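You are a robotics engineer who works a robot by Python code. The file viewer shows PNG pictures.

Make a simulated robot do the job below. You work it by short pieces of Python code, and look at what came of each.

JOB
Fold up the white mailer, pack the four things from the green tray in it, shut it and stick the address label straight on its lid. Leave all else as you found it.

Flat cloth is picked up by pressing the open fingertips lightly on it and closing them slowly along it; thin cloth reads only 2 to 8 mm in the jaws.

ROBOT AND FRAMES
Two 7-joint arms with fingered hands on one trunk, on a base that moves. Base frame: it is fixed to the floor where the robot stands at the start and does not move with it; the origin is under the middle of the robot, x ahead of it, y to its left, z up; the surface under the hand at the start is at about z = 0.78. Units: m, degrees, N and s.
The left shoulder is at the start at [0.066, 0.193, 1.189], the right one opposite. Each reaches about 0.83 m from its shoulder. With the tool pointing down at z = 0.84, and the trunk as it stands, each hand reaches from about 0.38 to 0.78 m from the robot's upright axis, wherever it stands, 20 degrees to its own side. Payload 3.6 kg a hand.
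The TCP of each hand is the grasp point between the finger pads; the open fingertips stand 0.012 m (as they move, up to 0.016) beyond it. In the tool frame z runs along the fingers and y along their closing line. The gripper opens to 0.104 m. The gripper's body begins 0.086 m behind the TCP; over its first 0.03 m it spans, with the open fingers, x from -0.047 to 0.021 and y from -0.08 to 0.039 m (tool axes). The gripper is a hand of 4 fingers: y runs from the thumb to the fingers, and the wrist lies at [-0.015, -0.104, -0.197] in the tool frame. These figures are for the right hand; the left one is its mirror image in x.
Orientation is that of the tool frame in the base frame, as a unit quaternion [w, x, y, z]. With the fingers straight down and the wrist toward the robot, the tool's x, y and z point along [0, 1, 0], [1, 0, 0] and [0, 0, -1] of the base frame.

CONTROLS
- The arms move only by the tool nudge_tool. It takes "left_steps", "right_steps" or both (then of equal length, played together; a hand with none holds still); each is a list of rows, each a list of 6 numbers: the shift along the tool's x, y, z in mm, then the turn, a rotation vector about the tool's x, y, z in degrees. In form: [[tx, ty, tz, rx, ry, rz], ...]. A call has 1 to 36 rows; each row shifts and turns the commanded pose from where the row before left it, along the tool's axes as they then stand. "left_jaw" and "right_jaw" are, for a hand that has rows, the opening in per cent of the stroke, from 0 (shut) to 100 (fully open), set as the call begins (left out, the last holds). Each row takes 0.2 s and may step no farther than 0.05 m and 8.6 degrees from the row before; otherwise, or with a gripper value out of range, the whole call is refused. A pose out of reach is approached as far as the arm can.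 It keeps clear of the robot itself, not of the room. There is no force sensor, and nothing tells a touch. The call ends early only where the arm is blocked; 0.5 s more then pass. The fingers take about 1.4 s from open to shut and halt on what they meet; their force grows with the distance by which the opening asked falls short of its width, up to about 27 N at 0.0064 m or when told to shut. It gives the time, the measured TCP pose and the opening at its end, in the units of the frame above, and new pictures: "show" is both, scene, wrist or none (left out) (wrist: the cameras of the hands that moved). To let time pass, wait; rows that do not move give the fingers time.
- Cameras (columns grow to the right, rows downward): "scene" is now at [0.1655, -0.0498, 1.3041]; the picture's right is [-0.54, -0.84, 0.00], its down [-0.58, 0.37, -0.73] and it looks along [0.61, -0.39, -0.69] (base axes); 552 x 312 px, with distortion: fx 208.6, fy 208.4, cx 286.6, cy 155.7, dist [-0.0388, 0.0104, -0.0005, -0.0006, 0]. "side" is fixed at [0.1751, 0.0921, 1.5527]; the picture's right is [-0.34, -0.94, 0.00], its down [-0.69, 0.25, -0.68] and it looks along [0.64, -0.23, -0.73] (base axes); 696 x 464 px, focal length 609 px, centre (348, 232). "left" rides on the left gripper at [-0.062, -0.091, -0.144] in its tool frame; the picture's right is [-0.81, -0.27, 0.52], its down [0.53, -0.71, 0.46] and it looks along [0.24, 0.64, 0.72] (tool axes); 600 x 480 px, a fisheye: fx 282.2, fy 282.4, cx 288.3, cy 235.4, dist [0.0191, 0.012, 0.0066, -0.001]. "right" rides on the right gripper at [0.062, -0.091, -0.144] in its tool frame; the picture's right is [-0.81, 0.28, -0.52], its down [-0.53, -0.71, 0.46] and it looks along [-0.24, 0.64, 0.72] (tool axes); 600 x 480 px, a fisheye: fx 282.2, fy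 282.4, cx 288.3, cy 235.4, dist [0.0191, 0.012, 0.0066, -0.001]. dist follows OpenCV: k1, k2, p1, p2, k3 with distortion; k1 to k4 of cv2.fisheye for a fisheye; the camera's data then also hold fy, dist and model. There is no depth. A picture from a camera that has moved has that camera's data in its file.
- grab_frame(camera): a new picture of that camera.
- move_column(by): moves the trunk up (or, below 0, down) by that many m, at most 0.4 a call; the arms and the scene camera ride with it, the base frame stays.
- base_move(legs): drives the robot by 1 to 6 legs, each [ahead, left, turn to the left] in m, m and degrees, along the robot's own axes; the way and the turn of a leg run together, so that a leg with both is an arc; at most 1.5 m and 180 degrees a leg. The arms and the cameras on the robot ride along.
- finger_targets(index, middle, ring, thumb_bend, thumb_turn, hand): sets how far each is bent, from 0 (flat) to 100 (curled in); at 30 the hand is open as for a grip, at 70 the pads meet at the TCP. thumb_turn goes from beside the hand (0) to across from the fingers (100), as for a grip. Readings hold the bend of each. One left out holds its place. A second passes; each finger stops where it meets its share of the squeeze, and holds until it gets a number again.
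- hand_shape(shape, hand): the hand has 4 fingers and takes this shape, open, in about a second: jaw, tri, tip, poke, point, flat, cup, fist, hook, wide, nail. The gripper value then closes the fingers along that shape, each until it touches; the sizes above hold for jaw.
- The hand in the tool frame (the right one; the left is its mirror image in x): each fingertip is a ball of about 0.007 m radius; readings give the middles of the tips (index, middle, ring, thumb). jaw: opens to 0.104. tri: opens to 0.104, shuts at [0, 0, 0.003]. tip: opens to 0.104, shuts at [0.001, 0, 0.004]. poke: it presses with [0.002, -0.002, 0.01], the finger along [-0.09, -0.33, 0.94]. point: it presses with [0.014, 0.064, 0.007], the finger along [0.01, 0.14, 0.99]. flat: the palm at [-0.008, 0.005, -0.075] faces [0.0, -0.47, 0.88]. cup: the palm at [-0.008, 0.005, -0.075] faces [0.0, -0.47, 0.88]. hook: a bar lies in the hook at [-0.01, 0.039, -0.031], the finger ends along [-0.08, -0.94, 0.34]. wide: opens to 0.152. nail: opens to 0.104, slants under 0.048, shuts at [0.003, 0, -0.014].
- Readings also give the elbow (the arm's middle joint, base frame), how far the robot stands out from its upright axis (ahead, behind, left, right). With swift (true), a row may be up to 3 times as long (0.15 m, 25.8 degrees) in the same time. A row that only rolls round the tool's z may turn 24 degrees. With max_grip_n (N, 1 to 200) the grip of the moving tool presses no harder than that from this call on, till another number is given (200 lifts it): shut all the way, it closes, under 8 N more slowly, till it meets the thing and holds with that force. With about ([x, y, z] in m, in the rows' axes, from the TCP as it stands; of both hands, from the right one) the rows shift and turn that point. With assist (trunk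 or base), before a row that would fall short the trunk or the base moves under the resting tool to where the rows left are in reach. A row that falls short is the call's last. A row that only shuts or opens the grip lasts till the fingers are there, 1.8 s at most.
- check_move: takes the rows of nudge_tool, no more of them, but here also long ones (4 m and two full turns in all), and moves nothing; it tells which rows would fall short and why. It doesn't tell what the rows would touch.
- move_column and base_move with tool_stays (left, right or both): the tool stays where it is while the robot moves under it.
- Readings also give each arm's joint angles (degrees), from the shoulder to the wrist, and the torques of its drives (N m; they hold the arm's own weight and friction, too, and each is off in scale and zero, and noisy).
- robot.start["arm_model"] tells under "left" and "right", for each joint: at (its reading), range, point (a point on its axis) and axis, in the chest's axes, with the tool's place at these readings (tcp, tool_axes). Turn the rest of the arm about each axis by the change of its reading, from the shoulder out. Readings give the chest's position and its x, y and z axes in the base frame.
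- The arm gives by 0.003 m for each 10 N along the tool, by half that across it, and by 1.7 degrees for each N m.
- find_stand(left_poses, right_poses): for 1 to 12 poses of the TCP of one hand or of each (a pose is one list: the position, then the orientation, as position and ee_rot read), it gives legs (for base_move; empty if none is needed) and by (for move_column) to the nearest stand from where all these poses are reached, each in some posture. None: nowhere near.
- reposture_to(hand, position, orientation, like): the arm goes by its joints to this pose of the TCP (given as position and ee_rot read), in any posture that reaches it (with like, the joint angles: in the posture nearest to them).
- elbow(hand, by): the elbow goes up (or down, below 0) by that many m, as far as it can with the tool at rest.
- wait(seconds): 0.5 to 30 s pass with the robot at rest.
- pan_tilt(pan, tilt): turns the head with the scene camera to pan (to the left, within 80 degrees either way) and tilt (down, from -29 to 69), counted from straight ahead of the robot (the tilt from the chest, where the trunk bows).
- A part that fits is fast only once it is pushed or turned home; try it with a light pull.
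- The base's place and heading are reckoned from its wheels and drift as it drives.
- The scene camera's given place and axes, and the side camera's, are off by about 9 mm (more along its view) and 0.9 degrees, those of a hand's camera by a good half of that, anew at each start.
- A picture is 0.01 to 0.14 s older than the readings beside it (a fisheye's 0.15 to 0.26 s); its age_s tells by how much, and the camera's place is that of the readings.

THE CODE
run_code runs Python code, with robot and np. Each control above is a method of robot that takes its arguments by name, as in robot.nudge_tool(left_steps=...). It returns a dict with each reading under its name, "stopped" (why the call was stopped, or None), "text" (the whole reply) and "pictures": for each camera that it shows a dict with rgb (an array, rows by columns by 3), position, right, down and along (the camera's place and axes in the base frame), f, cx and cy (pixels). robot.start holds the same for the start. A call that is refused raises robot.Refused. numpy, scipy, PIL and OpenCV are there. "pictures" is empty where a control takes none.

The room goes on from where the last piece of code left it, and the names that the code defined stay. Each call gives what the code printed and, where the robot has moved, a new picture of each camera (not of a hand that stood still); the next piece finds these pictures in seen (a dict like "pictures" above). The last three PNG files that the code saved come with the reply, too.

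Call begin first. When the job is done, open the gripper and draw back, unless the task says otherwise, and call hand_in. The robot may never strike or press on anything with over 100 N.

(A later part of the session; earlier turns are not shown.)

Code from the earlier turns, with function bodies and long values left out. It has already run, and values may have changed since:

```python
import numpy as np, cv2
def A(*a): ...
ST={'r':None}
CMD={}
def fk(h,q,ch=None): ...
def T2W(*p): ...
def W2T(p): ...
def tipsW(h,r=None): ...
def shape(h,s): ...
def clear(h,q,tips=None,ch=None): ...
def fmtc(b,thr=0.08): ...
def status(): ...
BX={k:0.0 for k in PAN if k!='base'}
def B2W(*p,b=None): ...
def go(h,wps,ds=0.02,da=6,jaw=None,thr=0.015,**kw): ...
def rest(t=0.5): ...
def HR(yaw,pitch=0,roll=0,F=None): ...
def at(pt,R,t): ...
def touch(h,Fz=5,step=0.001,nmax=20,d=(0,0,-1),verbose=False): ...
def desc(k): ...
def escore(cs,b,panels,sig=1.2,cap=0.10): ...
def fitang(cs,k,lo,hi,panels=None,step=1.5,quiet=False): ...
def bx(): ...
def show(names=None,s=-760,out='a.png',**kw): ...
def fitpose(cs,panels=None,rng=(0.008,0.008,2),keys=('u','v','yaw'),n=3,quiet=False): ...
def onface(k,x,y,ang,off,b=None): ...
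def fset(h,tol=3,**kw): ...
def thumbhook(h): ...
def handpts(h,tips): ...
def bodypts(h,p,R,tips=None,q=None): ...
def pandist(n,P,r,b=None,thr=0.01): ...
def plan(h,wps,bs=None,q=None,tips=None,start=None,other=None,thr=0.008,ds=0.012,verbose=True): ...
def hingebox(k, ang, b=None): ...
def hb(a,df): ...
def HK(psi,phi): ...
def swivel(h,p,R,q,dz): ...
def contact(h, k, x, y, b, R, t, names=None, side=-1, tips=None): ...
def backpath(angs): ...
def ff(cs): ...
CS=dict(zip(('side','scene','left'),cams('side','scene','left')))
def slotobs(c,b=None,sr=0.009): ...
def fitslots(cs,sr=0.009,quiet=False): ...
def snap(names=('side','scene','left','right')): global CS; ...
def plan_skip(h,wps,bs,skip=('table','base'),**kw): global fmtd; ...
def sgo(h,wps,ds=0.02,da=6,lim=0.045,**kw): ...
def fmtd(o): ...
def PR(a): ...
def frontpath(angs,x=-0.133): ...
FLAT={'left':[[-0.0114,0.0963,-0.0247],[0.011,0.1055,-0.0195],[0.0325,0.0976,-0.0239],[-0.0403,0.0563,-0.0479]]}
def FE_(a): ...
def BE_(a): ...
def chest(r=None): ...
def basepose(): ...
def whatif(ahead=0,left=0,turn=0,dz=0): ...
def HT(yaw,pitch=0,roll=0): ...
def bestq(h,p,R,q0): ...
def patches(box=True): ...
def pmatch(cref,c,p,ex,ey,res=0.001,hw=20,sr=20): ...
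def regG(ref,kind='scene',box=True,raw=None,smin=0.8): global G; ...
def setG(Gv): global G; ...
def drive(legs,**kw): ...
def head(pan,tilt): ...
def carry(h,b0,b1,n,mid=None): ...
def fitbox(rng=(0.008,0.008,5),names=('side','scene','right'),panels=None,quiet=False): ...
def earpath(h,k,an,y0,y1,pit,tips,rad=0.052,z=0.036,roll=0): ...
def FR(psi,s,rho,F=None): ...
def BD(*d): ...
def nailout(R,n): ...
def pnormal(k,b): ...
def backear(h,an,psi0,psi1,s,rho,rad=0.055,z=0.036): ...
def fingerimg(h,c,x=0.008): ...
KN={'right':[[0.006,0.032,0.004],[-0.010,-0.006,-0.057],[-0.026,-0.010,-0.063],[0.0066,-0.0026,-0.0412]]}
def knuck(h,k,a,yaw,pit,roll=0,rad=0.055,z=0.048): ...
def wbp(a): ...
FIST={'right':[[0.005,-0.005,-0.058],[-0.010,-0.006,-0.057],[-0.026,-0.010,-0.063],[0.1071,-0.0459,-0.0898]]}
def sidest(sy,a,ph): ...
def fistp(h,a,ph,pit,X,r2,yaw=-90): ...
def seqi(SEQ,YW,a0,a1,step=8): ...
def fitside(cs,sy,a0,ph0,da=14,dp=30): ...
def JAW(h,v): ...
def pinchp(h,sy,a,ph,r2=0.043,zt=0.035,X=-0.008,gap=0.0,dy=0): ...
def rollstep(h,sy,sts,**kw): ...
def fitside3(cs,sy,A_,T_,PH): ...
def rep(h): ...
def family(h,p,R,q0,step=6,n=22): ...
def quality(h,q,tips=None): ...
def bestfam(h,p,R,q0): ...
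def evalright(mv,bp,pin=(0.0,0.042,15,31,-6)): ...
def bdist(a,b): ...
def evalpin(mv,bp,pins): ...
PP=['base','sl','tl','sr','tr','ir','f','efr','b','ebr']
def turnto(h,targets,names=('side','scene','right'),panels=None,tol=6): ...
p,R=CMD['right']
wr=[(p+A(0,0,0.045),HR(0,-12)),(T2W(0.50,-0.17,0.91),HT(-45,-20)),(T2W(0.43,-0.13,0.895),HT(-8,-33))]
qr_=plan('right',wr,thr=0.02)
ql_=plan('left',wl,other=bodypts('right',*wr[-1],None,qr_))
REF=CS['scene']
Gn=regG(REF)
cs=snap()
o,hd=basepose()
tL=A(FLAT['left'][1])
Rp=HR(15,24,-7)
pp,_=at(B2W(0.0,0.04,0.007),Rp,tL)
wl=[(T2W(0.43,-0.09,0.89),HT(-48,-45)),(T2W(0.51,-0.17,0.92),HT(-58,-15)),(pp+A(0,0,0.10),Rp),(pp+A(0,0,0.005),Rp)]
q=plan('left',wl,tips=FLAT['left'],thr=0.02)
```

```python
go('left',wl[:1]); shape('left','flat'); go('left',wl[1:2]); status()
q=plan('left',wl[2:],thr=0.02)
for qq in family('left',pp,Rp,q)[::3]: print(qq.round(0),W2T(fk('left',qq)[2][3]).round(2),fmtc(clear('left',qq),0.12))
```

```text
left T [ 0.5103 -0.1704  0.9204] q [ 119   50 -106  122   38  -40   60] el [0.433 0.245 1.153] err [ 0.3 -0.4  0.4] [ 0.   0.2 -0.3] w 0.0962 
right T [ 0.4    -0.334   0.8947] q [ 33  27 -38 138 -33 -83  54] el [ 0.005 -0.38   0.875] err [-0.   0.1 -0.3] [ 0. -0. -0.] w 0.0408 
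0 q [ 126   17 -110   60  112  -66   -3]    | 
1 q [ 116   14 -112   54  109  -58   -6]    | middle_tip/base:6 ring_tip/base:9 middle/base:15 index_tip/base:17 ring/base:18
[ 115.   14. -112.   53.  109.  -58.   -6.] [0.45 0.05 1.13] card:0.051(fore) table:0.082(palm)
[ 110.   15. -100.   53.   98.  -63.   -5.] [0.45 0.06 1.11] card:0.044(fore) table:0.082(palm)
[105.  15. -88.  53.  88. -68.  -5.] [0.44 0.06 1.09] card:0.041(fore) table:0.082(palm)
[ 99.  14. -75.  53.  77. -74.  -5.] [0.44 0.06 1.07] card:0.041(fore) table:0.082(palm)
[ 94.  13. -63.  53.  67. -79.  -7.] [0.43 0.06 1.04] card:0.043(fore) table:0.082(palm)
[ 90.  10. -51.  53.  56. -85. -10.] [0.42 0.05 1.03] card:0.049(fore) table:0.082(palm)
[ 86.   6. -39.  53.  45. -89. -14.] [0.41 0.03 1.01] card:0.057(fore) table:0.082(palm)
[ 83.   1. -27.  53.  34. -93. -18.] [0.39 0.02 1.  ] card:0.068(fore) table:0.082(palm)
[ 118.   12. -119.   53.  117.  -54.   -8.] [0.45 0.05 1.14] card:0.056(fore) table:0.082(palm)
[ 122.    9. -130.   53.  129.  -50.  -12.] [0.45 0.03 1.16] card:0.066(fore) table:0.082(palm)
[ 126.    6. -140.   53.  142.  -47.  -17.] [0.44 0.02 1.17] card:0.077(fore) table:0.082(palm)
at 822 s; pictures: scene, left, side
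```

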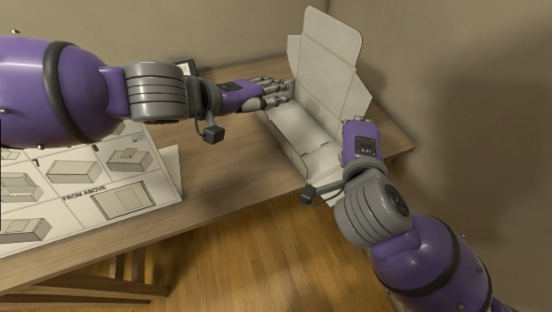

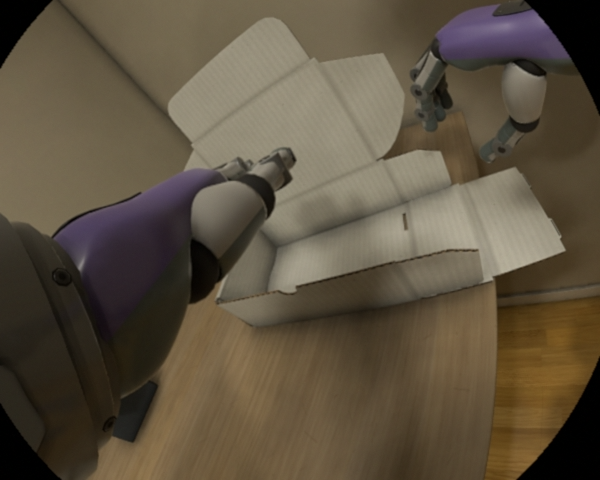

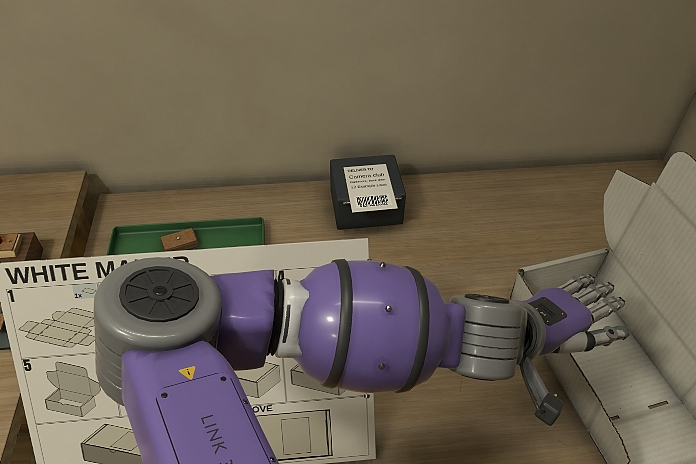

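```python
go('left',wl[2:]); r0l=touch('left',Fz=12); status()
go('right',[(T2W(0.39,-0.30,0.885),HT(-25,-33))])
shape('right','poke'); fset('right',index=50); KN['right']=ST['r']['right_fingertips']
cs=snap(); fitslots(cs); fitang(cs,'f',78,100,panels=['f','efr'])
an=[0,20,40,60,80,100,115,132]
def wfp(a): return knuck('right','efr',a,np.interp(a,[0,135],[56,100]),-8,0,z=0.056,rad=np.interp(a,[0,60,90,135],[0.051,0.051,0.051,0.058]))
f0=BX['f']; w0=wfp(0); BX['f']=90; wf=[w0]+[wfp(a) for a in an[1:]]; BX['f']=f0
p0,R0=w0; pre=[(p0+BD(-0.03,-0.04,0.06),R0),(p0+BD(-0.02,-0.01,0.0),R0),(p0+BD(-0.008,0,0),R0)]
q=plan('right',pre+wf,[{},{},{},{}]+[{'efr':a,'f':90} for a in an[1:]],thr=0.01)
```

```text
left touch n 17 lag 7.1 F [ 0.9  1.  14.2] tipz [15.8  4.3  8.8 53.1]
left T [ 0.5867 -0.1996  0.8093] q [ 113   15 -109   55  105  -56   -5] el [0.447 0.062 1.12 ] err [ 0.9 -1.8  5.8] [-2.2 -1.3  0.2] w 0.0962 card:0.042(fore) table:0.077(palm)
right T [ 0.4001 -0.3337  0.8974] q [ 34  27 -38 138 -33 -83  53] el [ 0.009 -0.377  0.877] err [0.  0.4 2.4] [ 0.1 -0.1  0. ] w 0.0408 
right [50.0, 93.0, 95.0, 100.0, 98.0] [[6, 33, 4], [-8, -5, -47], [-25, -7, -55], [8, -2, -41]]
slots 5 u 0.6008 v -0.2925 yaw -79.23 rms 0.5
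f 85.5 peaks [(86, 481)] median 381
0 q [  33   10  -47  141  -25 -106   39] IK8   | 
1 q [ 31  14 -45 130 -23 -91  45]    | 
2 q [ 33  14 -44 128 -20 -90  44]    | middle/efr:1 ring/efr:7 index/efr:8
3 q [ 33  15 -42 129 -19 -90  44]    | middle/efr:-7 index/efr:0 index_tip/efr:7 ring/efr:8
4 q [ 34  21 -38 130  -8 -84  39]    | middle/efr:-5 index/efr:0 index_tip/efr:5 index_tip/sr:7 ring/efr:8
5 q [ 35  27 -35 128   2 -79  35]    | index/efr:0 middle/efr:0 index_tip/efr:5 index_tip/sr:8
6 q [ 38  31 -33 125  12 -73  29]    | index/efr:0 middle/efr:5 index_tip/efr:6 index_tip/sr:8
7 q [ 43  33 -33 120  21 -67  22]    | index/efr:0 index_tip/efr:6 index_tip/sr:8 middle/efr:10
8 q [ 48  34 -34 114  30 -63  14]    | index/efr:0 index_tip/efr:6 index_tip/sr:8 index_tip/base:8
9 q [ 52  34 -35 110  37 -61   8]    | index/efr:0 index_tip/efr:7 index_tip/base:8 index_tip/sr:8
10 q [ 56  33 -38 104  43 -59   0]    | index/efr:0 index_tip/efr:6 index_tip/base:8
at 840 s; pictures: scene, right, left, side
```

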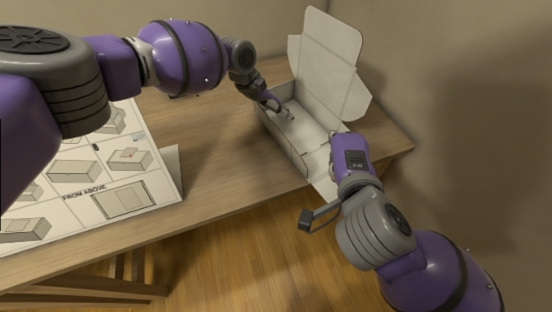

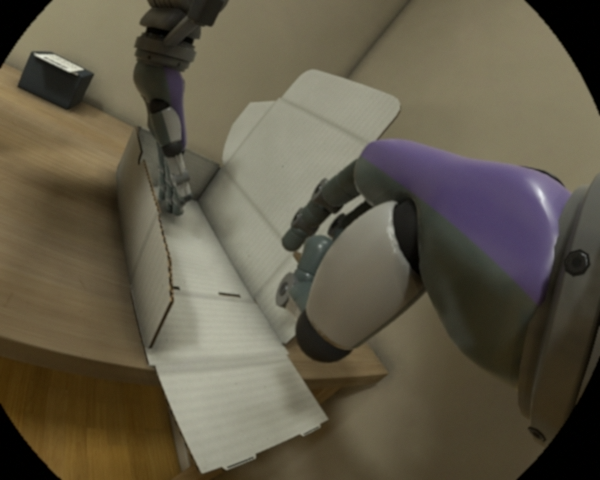

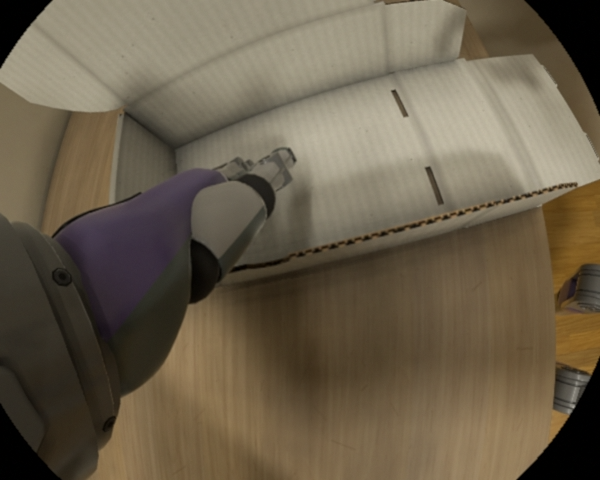

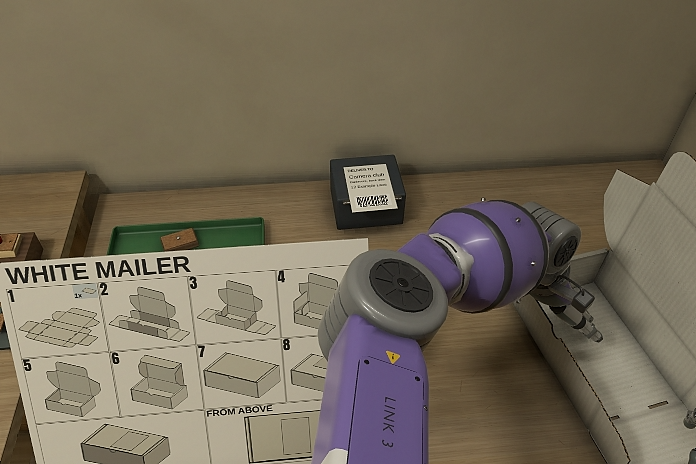

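```python
pre=[(p0+BD(-0.035,-0.0,0.05),HR(56,-22)),(p0+BD(-0.03,0.0,0.0),R0),(p0+BD(-0.012,0,0),R0)]
plan('right',pre,thr=0.012)
sgo('right',pre,ds=0.015); rest()
BX['f']=90; W={a:wfp(a) for a in range(10,141,10)}; W[0]=w0; W[135]=wfp(135)
def seeear(k,a):
    wall=k[1]; BX[k]=a; cs=snap(); use=[CS['side'],CS['left'],CS['right']]
    best=max((escore(use,{**BX,wall:x,k:y},[wall,k]+(['lid','flap','wl','wr'] if wall=='b' else []),1.3),x,y) for x in np.arange(80,96,1.5) for y in np.arange(a-16,a+10,2.))
    BX[wall],BX[k]=float(best[1]),float(best[2]); print(a,'->',wall,BX[wall],k,BX[k])
for seq in ((0,10,20,30,40,50,60),(70,80,90,100),(110,120),(130,)):
    r=go('right',[W[a] for a in seq],ds=0.006,da=3); rest(); seeear('efr',seq[-1])
    if r['stopped']: break
fitslots(list(CS.values())); status()
show(pts=tipsW('right'),only=['base','f','efr','ebr'],s=-650)
```

```text
0 q [ 31  13 -54 135 -39 -89  48]    | 
1 q [ 32  12 -47 128 -24 -92  45]    | 
2 q [ 33  13 -44 128 -21 -91  44]    | middle/efr:5 ring/efr:7
60 -> f 87.5 efr 60.0
100 -> f 84.5 efr 100.0
120 -> f 84.5 efr 118.0
130 -> f 84.5 efr 128.0
slots: too few 3
left T [ 0.586  -0.1999  0.8085] q [ 113   15 -108   55  105  -56   -5] el [0.449 0.064 1.119] err [ 0.1 -2.1  5. ] [-2.1 -1.3  0.2] w 0.0962 card:0.042(fore) table:0.076(palm)
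right T [ 0.4794 -0.3019  0.7993] q [ 55  33 -37 105  42 -59   1] el [ 0.082 -0.439  0.925] err [0.9 2.6 2.1] [ 0.1 -0.4 -0.1] w 0.0393 table:0.078(palm)
at 855 s; pictures: scene, right, side, a.png
```

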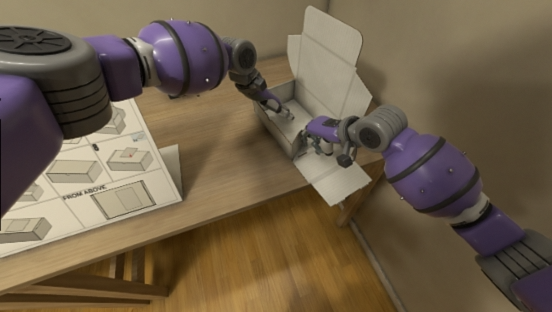

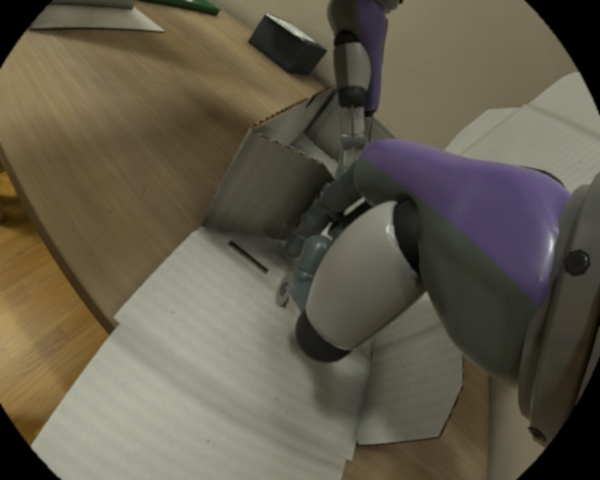

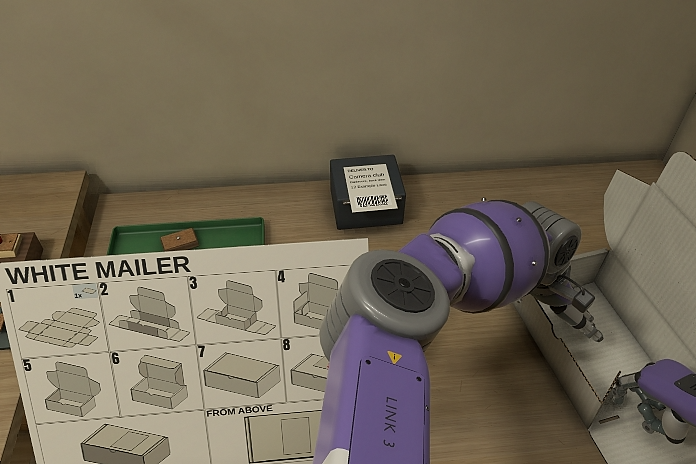

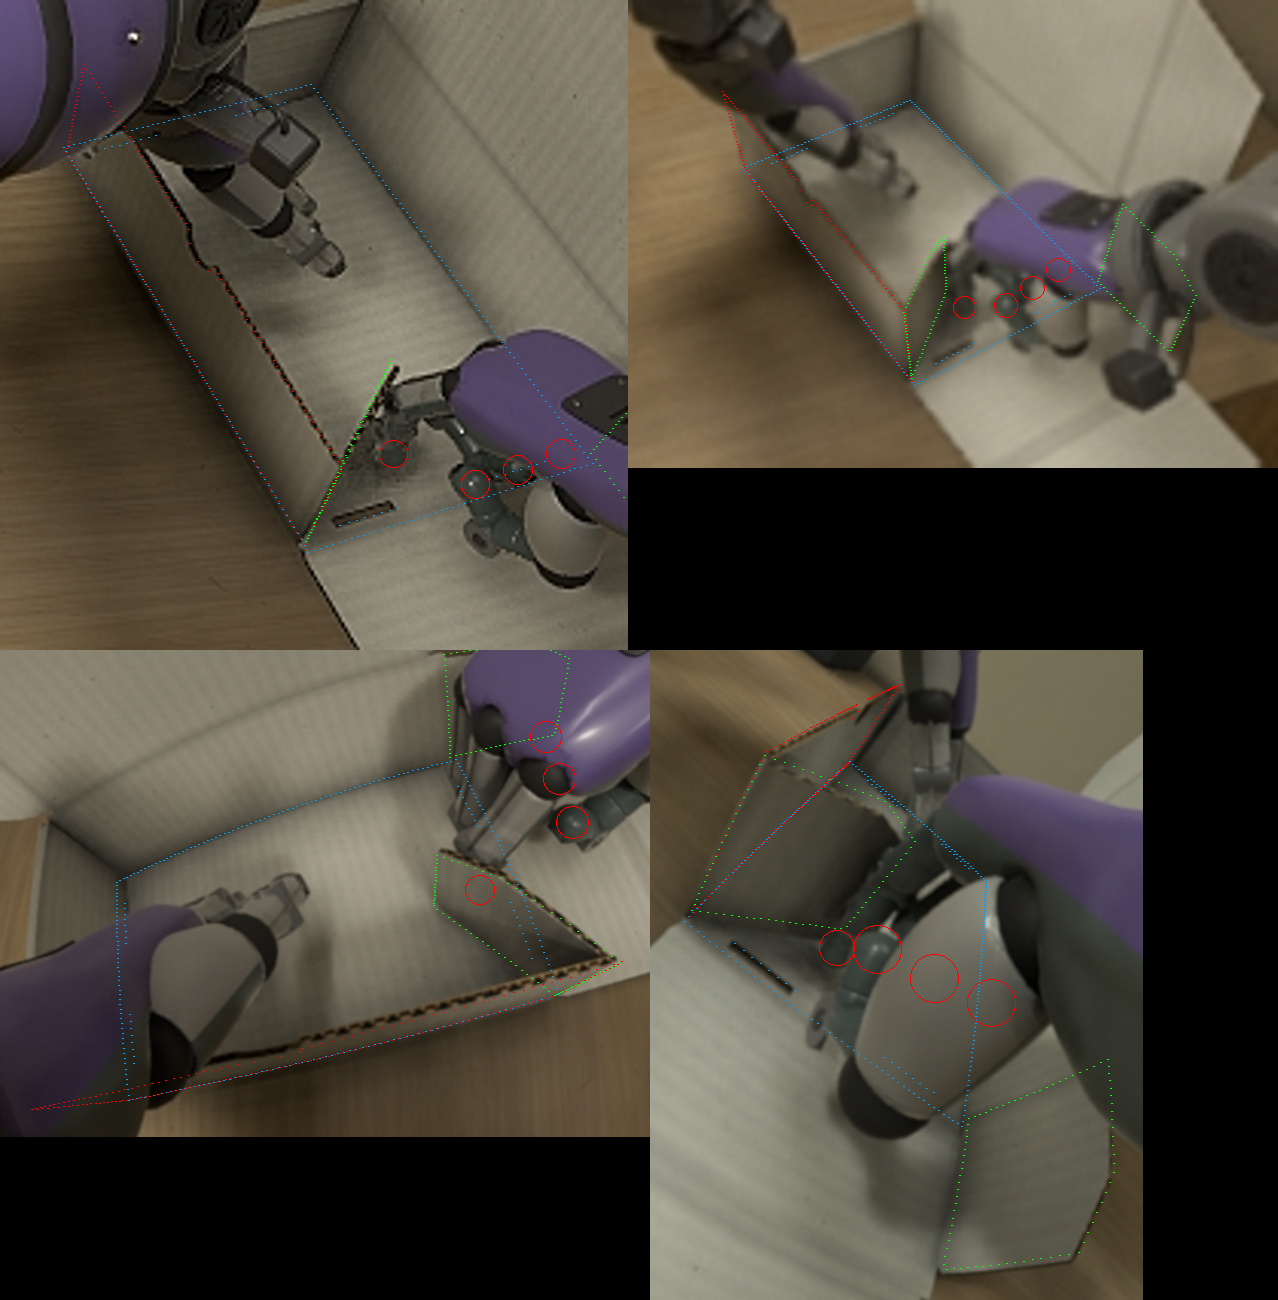

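```python
go('right',[W[a] for a in (120,110,100,90,80)]+[(W[80][0]+BD(0,-0.045,0.03),None)],ds=0.012,da=5); rest()
seeear('efr',92); fitslots(list(CS.values())); fitang(list(CS.values()),'b',80,100,panels=['ebr','lid','flap','wl','wr'])
def wbp(a): return knuck('right','ebr',a,np.interp(a,[0,60,140],[84,78,60]),np.interp(a,[0,60,130],[-25,-12,-8]),0,z=np.interp(a,[0,60],[0.053,0.055]),rad=np.interp(a,[0,60,95,140],[0.058,0.051,0.050,0.058]))
b0=BX['b']; WB={0:wbp(0)}; BX['b']=90; WB.update({a:wbp(a) for a in range(10,141,10)}); WB[137]=wbp(137); BX['b']=b0
p0,R0=WB[0]; pre=[(CMD['right'][0]+BD(0.03,-0.04,0.0),HR(84,-22)),(p0+BD(0.012,-0.05,0.022),R0),(p0+BD(0.01,0,0),R0)]
an=[0,20,40,60,80,100,120,137]
q=plan('right',pre+[WB[a] for a in an],[{},{},{}]+[{'ebr':a,'b':90 if a else b0} for a in an],thr=0.01)
```

```text
92 -> f 84.5 efr 86.0
slots 4 u 0.6012 v -0.2920 yaw -79.26 rms 0.4
b 86.5 peaks [(86, 541)] median 184
0 q [ 16  53 -16 134  20 -40  27]    | 
1 q [ 24  63 -21 115  36 -19  21]  wallR:0.044(fore)  | 
2 q [ 37  55 -30 106  37 -22  15]  wallR:0.047(fore)  | 
3 q [ 35  53 -29 108  34 -23  16]    | index/ebr:1 index_tip/ebr:10
4 q [ 34  49 -27 114  28 -35  20]    | index/ebr:2 index_tip/sr:4 index_tip/ebr:5 thumb/ir:9
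5 q [ 36  46 -27 117  25 -46  23]    | index/ebr:2 index_tip/sr:4 index_tip/ebr:6
6 q [ 40  41 -30 117  24 -57  25]    | index/ebr:3 index_tip/sr:5 index_tip/ebr:8
7 q [ 42  36 -31 117  17 -63  29]    | index/ebr:2 index_tip/sr:6 index_tip/ebr:9
8 q [ 45  30 -32 115  12 -69  32]    | index/ebr:2 index_tip/sr:6 index_tip/base:8 index_tip/ebr:10
9 q [ 48  25 -34 111   8 -73  35]    | index/ebr:2 index_tip/base:6 index_tip/sr:6 index_tip/ebr:10
10 q [ 51  21 -34 107   5 -76  37]    | index/ebr:2 thumb/efr:3 thumb_tip/efr:6 index_tip/base:6 ring/ebr:7 middle/ebr:7 index_tip/ebr:9
at 857 s; pictures: scene, right, side
```

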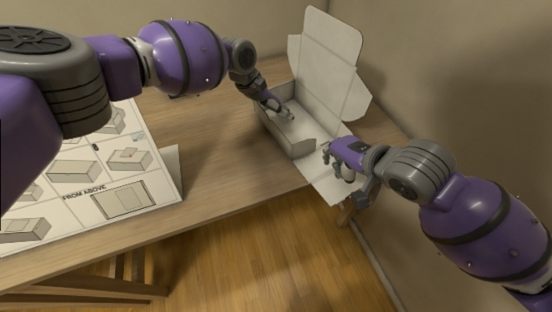

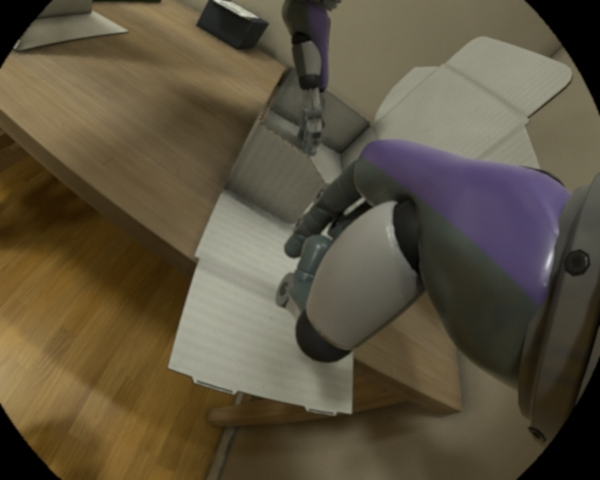

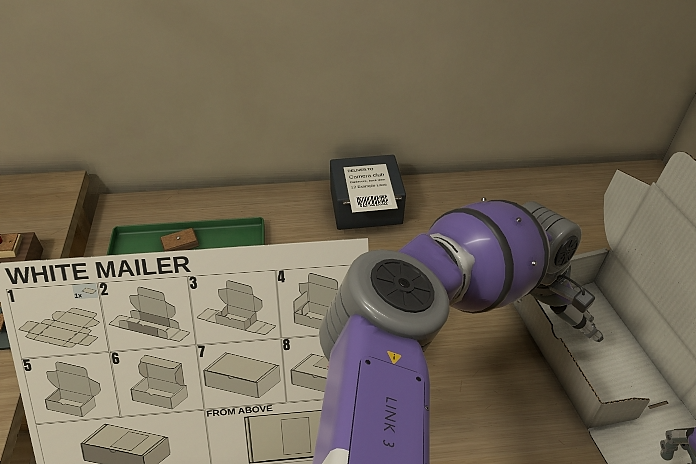

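```python
go('right',pre[:2],thr=0.03); status(); go('right',pre[2:],ds=0.01,thr=0.03); rest()
cs=snap(); show(('scene','right'),pts=tipsW('right'),only=['base','b','ebr'],s=-600,out='b.png')
for seq in ((0,10,20,30,40,50,60),(70,80,90,100),(110,120),(130,),(137,)):
    r=go('right',[WB[a] for a in seq],ds=0.006,da=3,thr=0.02); rest(); seeear('ebr',seq[-1])
    if r['stopped'] or BX['ebr']>=130 or abs(BX['ebr']-seq[-1])>15: break
status()
show(pts=tipsW('right'),only=['base','b','efr','ebr'],s=-650)
```

```text
left T [ 0.5863 -0.2002  0.8087] q [ 113   15 -108   55  105  -56   -5] el [0.448 0.06  1.118] err [ 0.4 -2.4  5.2] [-2.1 -1.3  0.1] w 0.0962 card:0.044(fore) table:0.077(palm)
right T [ 0.3799 -0.4409  0.8061] q [ 23  63 -20 115  36 -19  21] el [-0.074 -0.504  1.006] err [1.3 2.1 0.2] [ 0.2 -0.1  0.1] w 0.0396 wallR:0.045(fore)
60 -> b 86.0 ebr 60.0
100 -> b 86.0 ebr 98.0
120 -> b 86.0 ebr 116.0
130 -> b 86.0 ebr 124.0
137 -> b 86.0 ebr 131.0
left T [ 0.5873 -0.2018  0.8095] q [ 113   15 -108   54  105  -56   -5] el [0.451 0.062 1.119] err [ 1.4 -4.   6. ] [-1.9 -1.2  0. ] w 0.0962 card:0.044(fore) table:0.078(palm)
right T [ 0.4897 -0.3265  0.796 ] q [ 50  21 -34 108   4 -76  37] el [ 0.097 -0.378  0.887] err [-0.2  1.3 -0.2] [ 0.2 -0.4 -0.1] w 0.039 table:0.077(palm)
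at 873 s; pictures: scene, right, side, b.png, a.png
```

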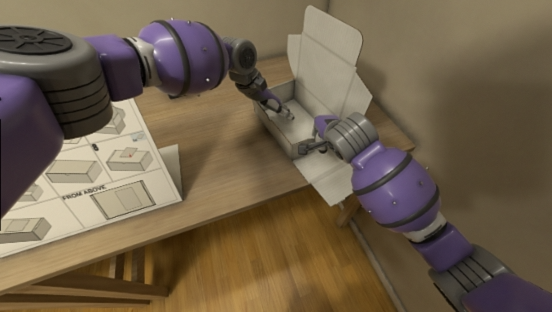

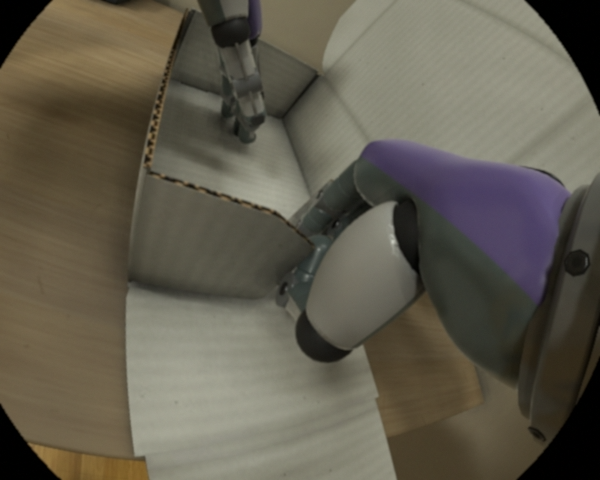

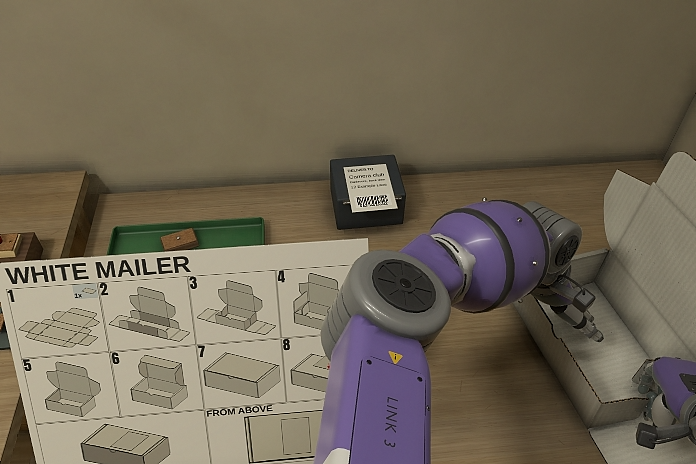

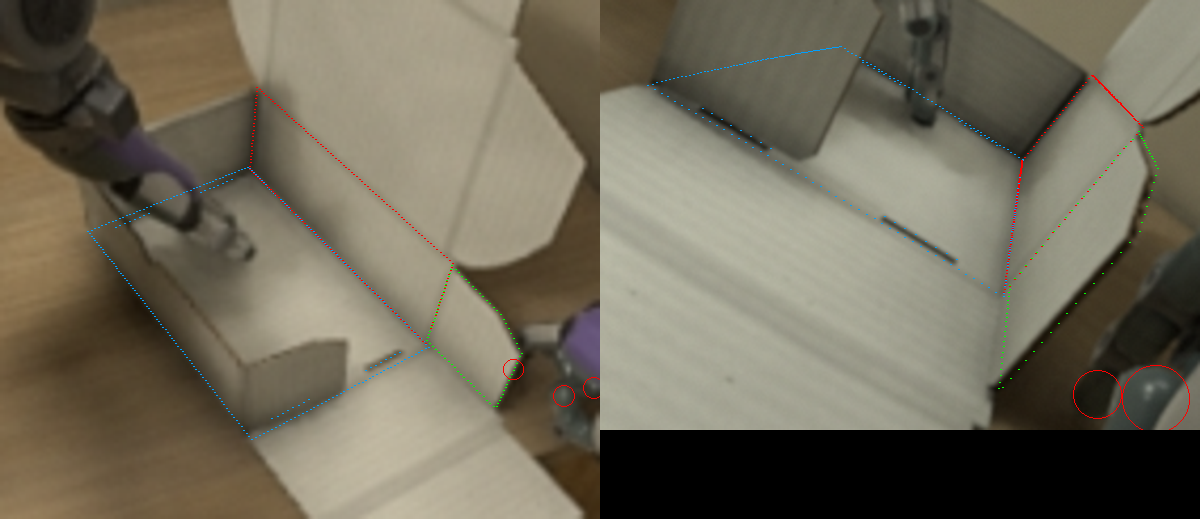

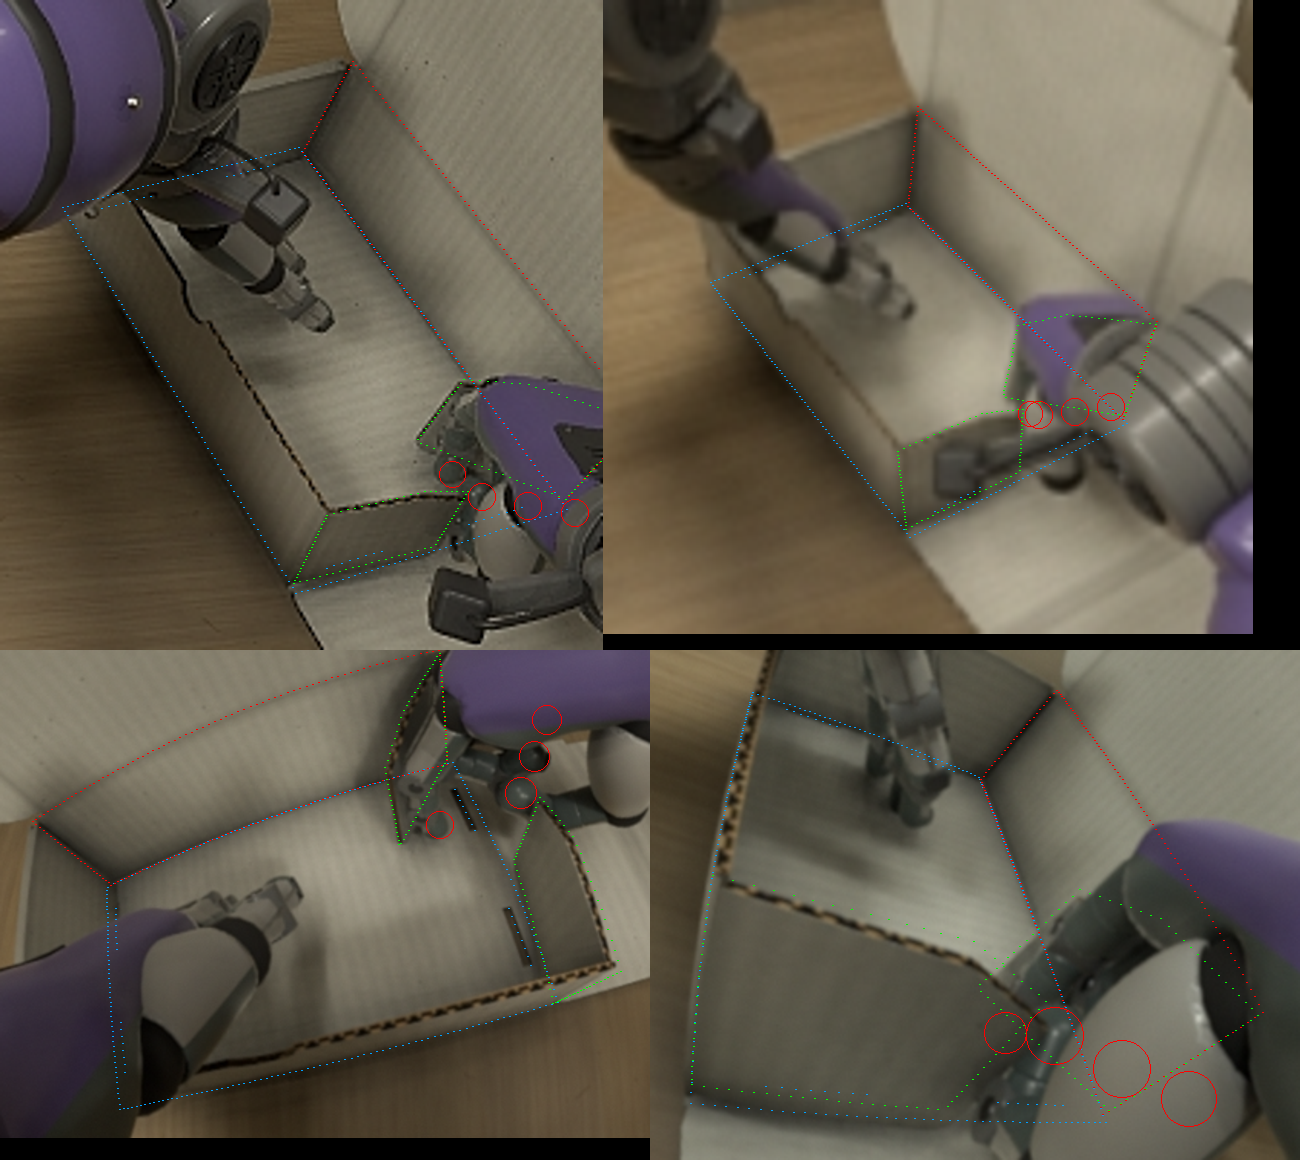

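```python
go('right',[WB[a] for a in (130,120,110,100,90,80)]+[(WB[80][0]+BD(-0.01,-0.05,0.03),HR(82,-20))],ds=0.012,da=5); rest()
seeear('ebr',92); fitslots(list(CS.values())); fitang(list(CS.values()),'efr',75,100)
FIST['right']=[[-a,b,c] for a,b,c in FIST['left']]
SEQ=[(0,0,-55,-0.03,0.045),(15,0,-58,-0.03,0.047),(30,0,-60,-0.026,0.048),(50,0,-57,-0.02,0.05),(70,0,-52,-0.012,0.052),(90,0,-45,-0.008,0.054),(90,30,-36,-0.006,0.054),(90,60,-25,-0.004,0.054),(90,90,-12,-0.002,0.05),(90,110,-3,0,0.048),(90,128,4,0,0.046)]
YW=[-84,-85,-86,-87,-88,-89,-90,-90,-92,-92,-92]
ws=[fistp('right',*s,yaw=y) for s,y in zip(SEQ,YW)]; bs=[sidest(-1,*s[:2]) for s in SEQ]
p0,R0=ws[0]
pre=[(CMD['right'][0]+BD(-0.03,-0.05,0.0),HR(84,-38)),(p0+BD(0,-0.06,0.05),R0),(p0+BD(0,-0.06,-0.012),R0),(p0+BD(0,0,-0.012),R0)]
q=plan('right',pre+ws,[{}]*4+bs,tips=FIST['right'],thr=0.012); status()
```

```text
92 -> b 84.5 ebr 92.0
slots 2 u 0.5999 v -0.2950 yaw -80.30 rms 0.4
efr 82.5 peaks [(82, 127)] median 97
0 q [ -1  42 -10 133  -1 -17  31]    | 
1 q [ -5  22  -8 107 -10  25  22]    | 
2 q [  0  18 -10  90 -11  35  20]    | 
3 q [  9  15 -13  86 -12  30  20]    | middle/ir:12
4 q [  8  16 -13  90 -12  28  21]    | middle/ir:0 ring/ir:2 index/ir:4 palm/ir:5
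5 q [  4  19 -12 101 -11  24  23]    | middle/ir:-2 index/ir:1 ring/ir:1 palm/ir:4
6 q [  5  22 -12 109 -10  19  25]    | middle/ir:0 index/ir:2 ring/ir:4 palm/ir:9
7 q [ 10  28 -15 117  -9   4  29]    | middle/ir:0 index/ir:1 ring/ir:4
8 q [ 21  35 -22 121  -5 -10  33]    | middle/ir:0 index/ir:0 ring/ir:6
9 q [ 36  39 -31 120   3 -24  34]    | middle/ir:0 index/ir:1 ring/ir:7
10 q [ 50  40 -40 116  14 -35  32]    | middle/ir:0 index/ir:2 ring/ir:7
11 q [ 62  38 -47 110  25 -45  28]    | middle/ir:0 index/ir:2 ring/ir:7
12 q [ 70  35 -52 102  37 -55  22]   other:35 | middle/ir:0 index/ir:2 ring/ir:6
13 q [ 75  33 -55  97  42 -62  20]   other:31 | middle/ir:0 index/ir:1 ring/ir:5
14 q [ 78  30 -57  93  45 -68  18]   other:28 | middle/ir:0 index/ir:1 ring/ir:5
left T [ 0.5874 -0.2017  0.8099] q [ 113   15 -108   55  105  -56   -5] el [0.448 0.059 1.121] err [ 1.6 -3.9  6.4] [-2.2 -1.3  0.3] w 0.0962 card:0.044(fore) table:0.078(palm)
right T [ 0.3878 -0.3431  0.8242] q [ 28  48 -24 130  20 -48  28] el [-0.048 -0.46   0.94 ] err [ 0.4  2.7 -0.2] [ 0.1  0.  -0.3] w 0.0394
at 876 s; pictures: scene, right, side
```

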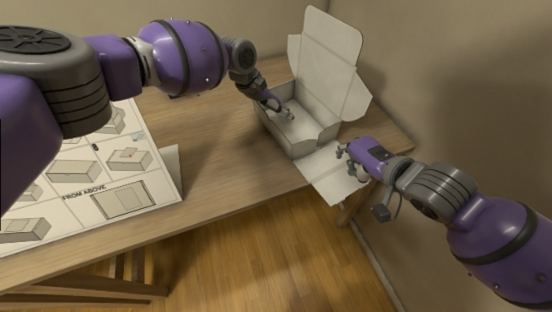

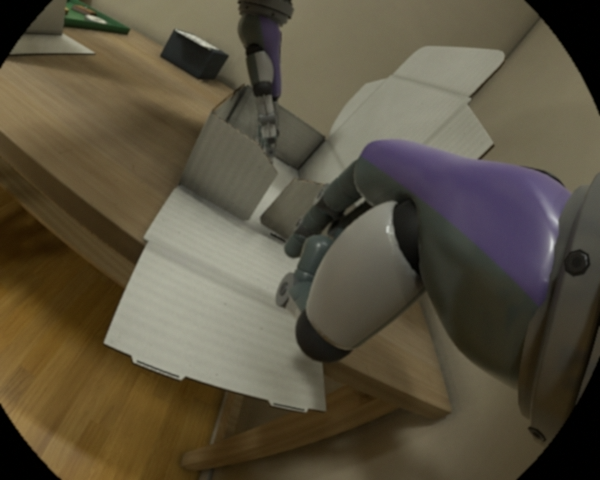

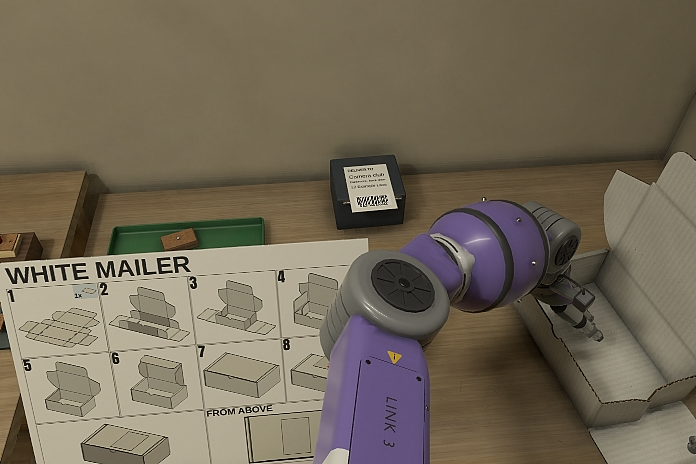

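```python
cs=snap(); fitpose([CS['side'],CS['left'],CS['right'],CS['scene']],panels=['base','sr','tr','ir'],rng=(0.003,0.003,1)); fitslots(cs)
f0=BX['f']; BX['f']=87
def wfp(a): return knuck('right','efr',a,np.interp(a,[70,140],[82,98]),-8,0,z=0.056,rad=np.interp(a,[70,90,140],[0.050,0.050,0.055]))
an=(72,85,100,110,120,130,137); w=[wfp(a) for a in an]; BX['f']=f0; BX['efr']=72
plan('right',[(w[0][0]+BD(0,-0.02,0.01),w[0][1])]+w,[{}]+[{'efr':a} for a in an],thr=0.006)
go('right',[(w[0][0]+BD(0,-0.02,0.01),w[0][1])]); go('right',w,ds=0.006,da=3); rest(); seeear('efr',136)
go('right',w[:-1][::-1]+[(w[0][0]+BD(0,-0.045,0.03),HR(84,-20))],ds=0.012,da=5); rest()
seeear('efr',94); seeear('ebr',94); fitslots(list(CS.values()))
show(pts=tipsW('right'),only=['base','b','efr','ebr','f'],s=-650)
```

```text
pose {'u': 0.5969, 'v': -0.292, 'yaw': -79.3025}
slots 2 u 0.5998 v -0.2952 yaw -80.34 rms 0.4
0 q [ 41  38 -34 127  21 -69  28]    | 
1 q [ 43  35 -36 122  20 -68  26]    | index/efr:1
2 q [ 46  36 -36 119  24 -66  23]    | index/efr:2
3 q [ 49  36 -37 115  29 -63  18]    | index/efr:3
4 q [ 51  35 -37 113  32 -62  15]    | ring/ebr:2 index/efr:4
5 q [ 53  35 -38 110  35 -61  12]    | ring/ebr:-8 index/efr:4
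6 q [ 55  34 -39 107  37 -60   9]    | ring/ebr:-7 index/efr:4
7 q [ 57  33 -40 106  39 -59   7]    | ring/ebr:-5 index/efr:5
136 -> f 83.0 efr 136.0
94 -> f 86.0 efr 94.0
94 -> b 87.5 ebr 94.0
slots 2 u 0.5994 v -0.2943 yaw -80.01 rms 0.4
at 885 s; pictures: scene, right, side, a.png
```

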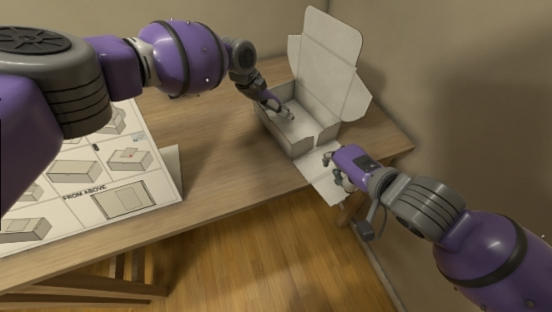

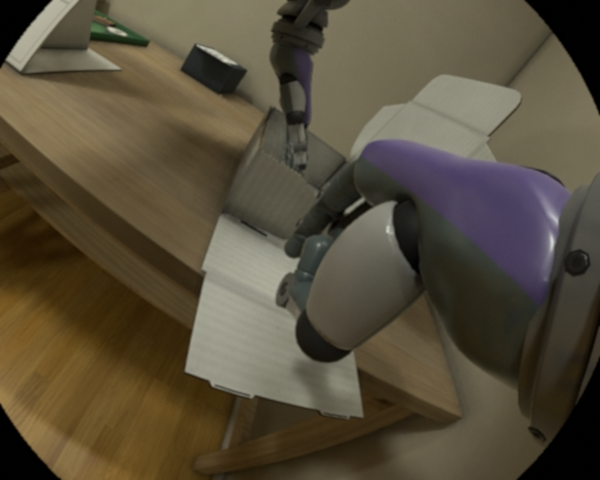

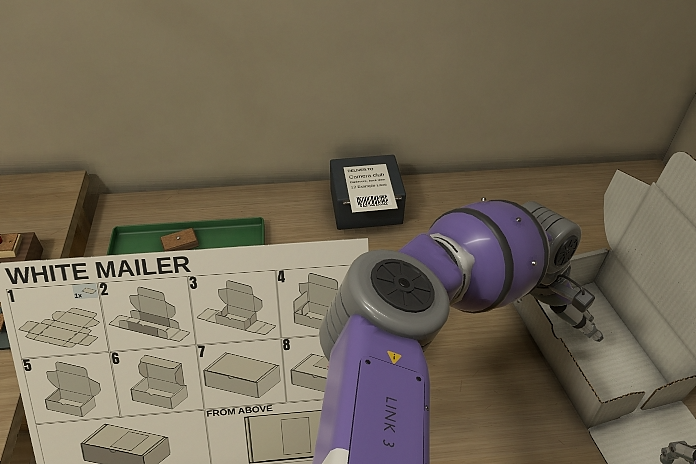

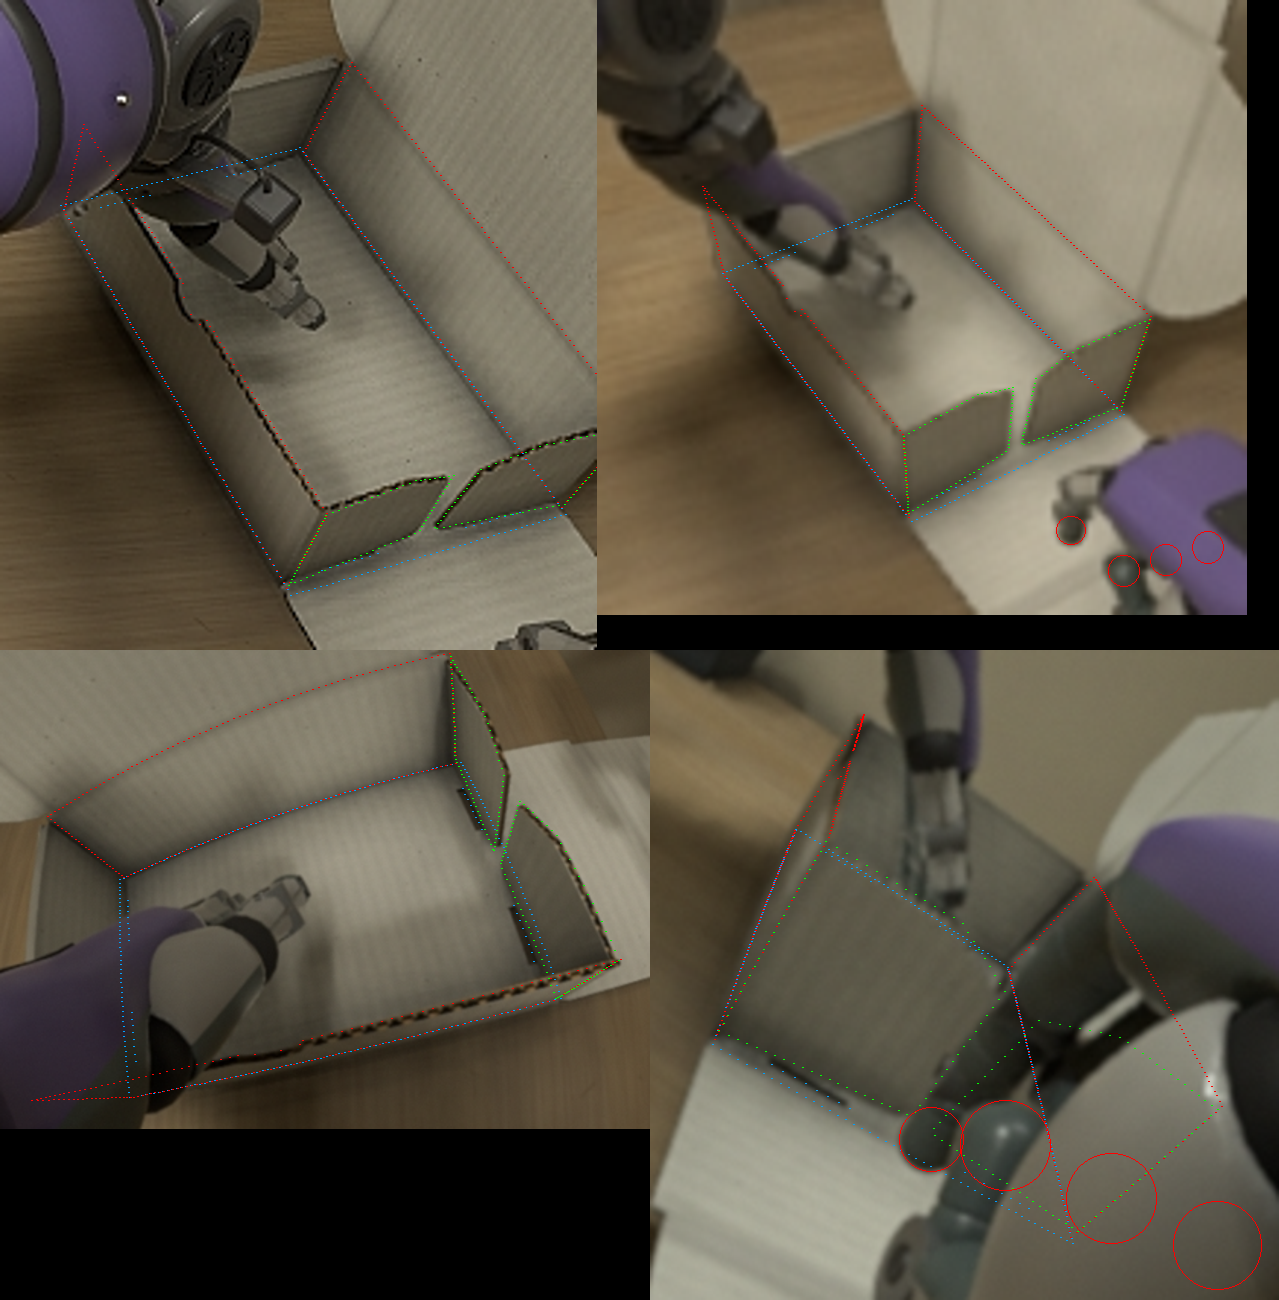

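```python
go('right',[(CMD['right'][0]+BD(-0.01,-0.05,0.0),HR(84,-38))])
fset('right',index=100,middle=100,ring=100,thumb_turn=0,thumb_bend=0); FIST['right']=ST['r']['right_fingertips']
ws=[fistp('right',*s,yaw=y) for s,y in zip(SEQ,YW)]
p0,R0=ws[0]; pre=[(p0+BD(0,-0.06,0.07),R0),(p0+BD(0,-0.06,-0.012),R0),(p0+BD(0,0,-0.012),R0)]
plan('right',pre,thr=0.015)
go('right',pre[:2],thr=0.025); go('right',pre[2:],ds=0.012); rest(); status()
cs=snap(); show(('scene','right'),pts=tipsW('right'),only=['base','sr','tr','ir'],s=-600,out='b.png')
w=[fistp('right',*s,yaw=y) for s,y in seqi(SEQ,YW,0,50)]
go('right',w,ds=0.007,da=3); r=rest()
cs=snap(); fitslots(cs); fitside(cs,-1,46,8,da=10,dp=12); status()
show(pts=tipsW('right'),only=['base','sr','tr','ir','efr','ebr'],s=-650)
```

```text
right [100.0, 100.0, 100.0, 0.0, 5.0] [[4, -5, -58], [-10, -7, -58], [-25, -9, -64], [107, -46, -90]]
0 q [ -7  21  -6 111 -17  22  30]    | 
1 q [  0  16  -7  90 -18  36  26]    | 
2 q [  9  13 -10  86 -20  31  26]    | middle/ir:12 ring/ir:13
left T [ 0.5875 -0.2016  0.8095] q [ 113   15 -108   55  105  -56   -5] el [0.452 0.059 1.12 ] err [ 1.7 -3.7  6. ] [-2.2 -1.3  0.2] w 0.0962 card:0.044(fore) table:0.078(palm)
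right T [ 0.3729 -0.2929  0.6848] q [  9  13 -11  86 -18  31  25] el [-0.089 -0.28   0.863] err [0.5 1.8 0.8] [ 0.2 -0.2  0.4] w 0.0989 table:0.064(palm)
slots 2 u 0.5995 v -0.2946 yaw -80.02 rms 0.4
side r 42.8 roll 17.0 [(518, 44, 20), (504, 44, 16), (476, 44, 12), (472, 41, 20)]
left T [ 0.5876 -0.2014  0.8094] q [ 113   15 -108   55  105  -56   -5] el [0.452 0.059 1.12 ] err [ 1.7 -3.6  5.9] [-2.2 -1.3  0.2] w 0.0962 card:0.043(fore) table:0.077(palm)
right T [ 0.4039 -0.2956  0.8389] q [  9  27 -15 117 -18   5  37] el [-0.102 -0.344  0.882] err [-0.3  2.7 -0.4] [ 0.2 -0.1 -0.2] w 0.0989
at 904 s; pictures: scene, right, side, b.png, a.png
```

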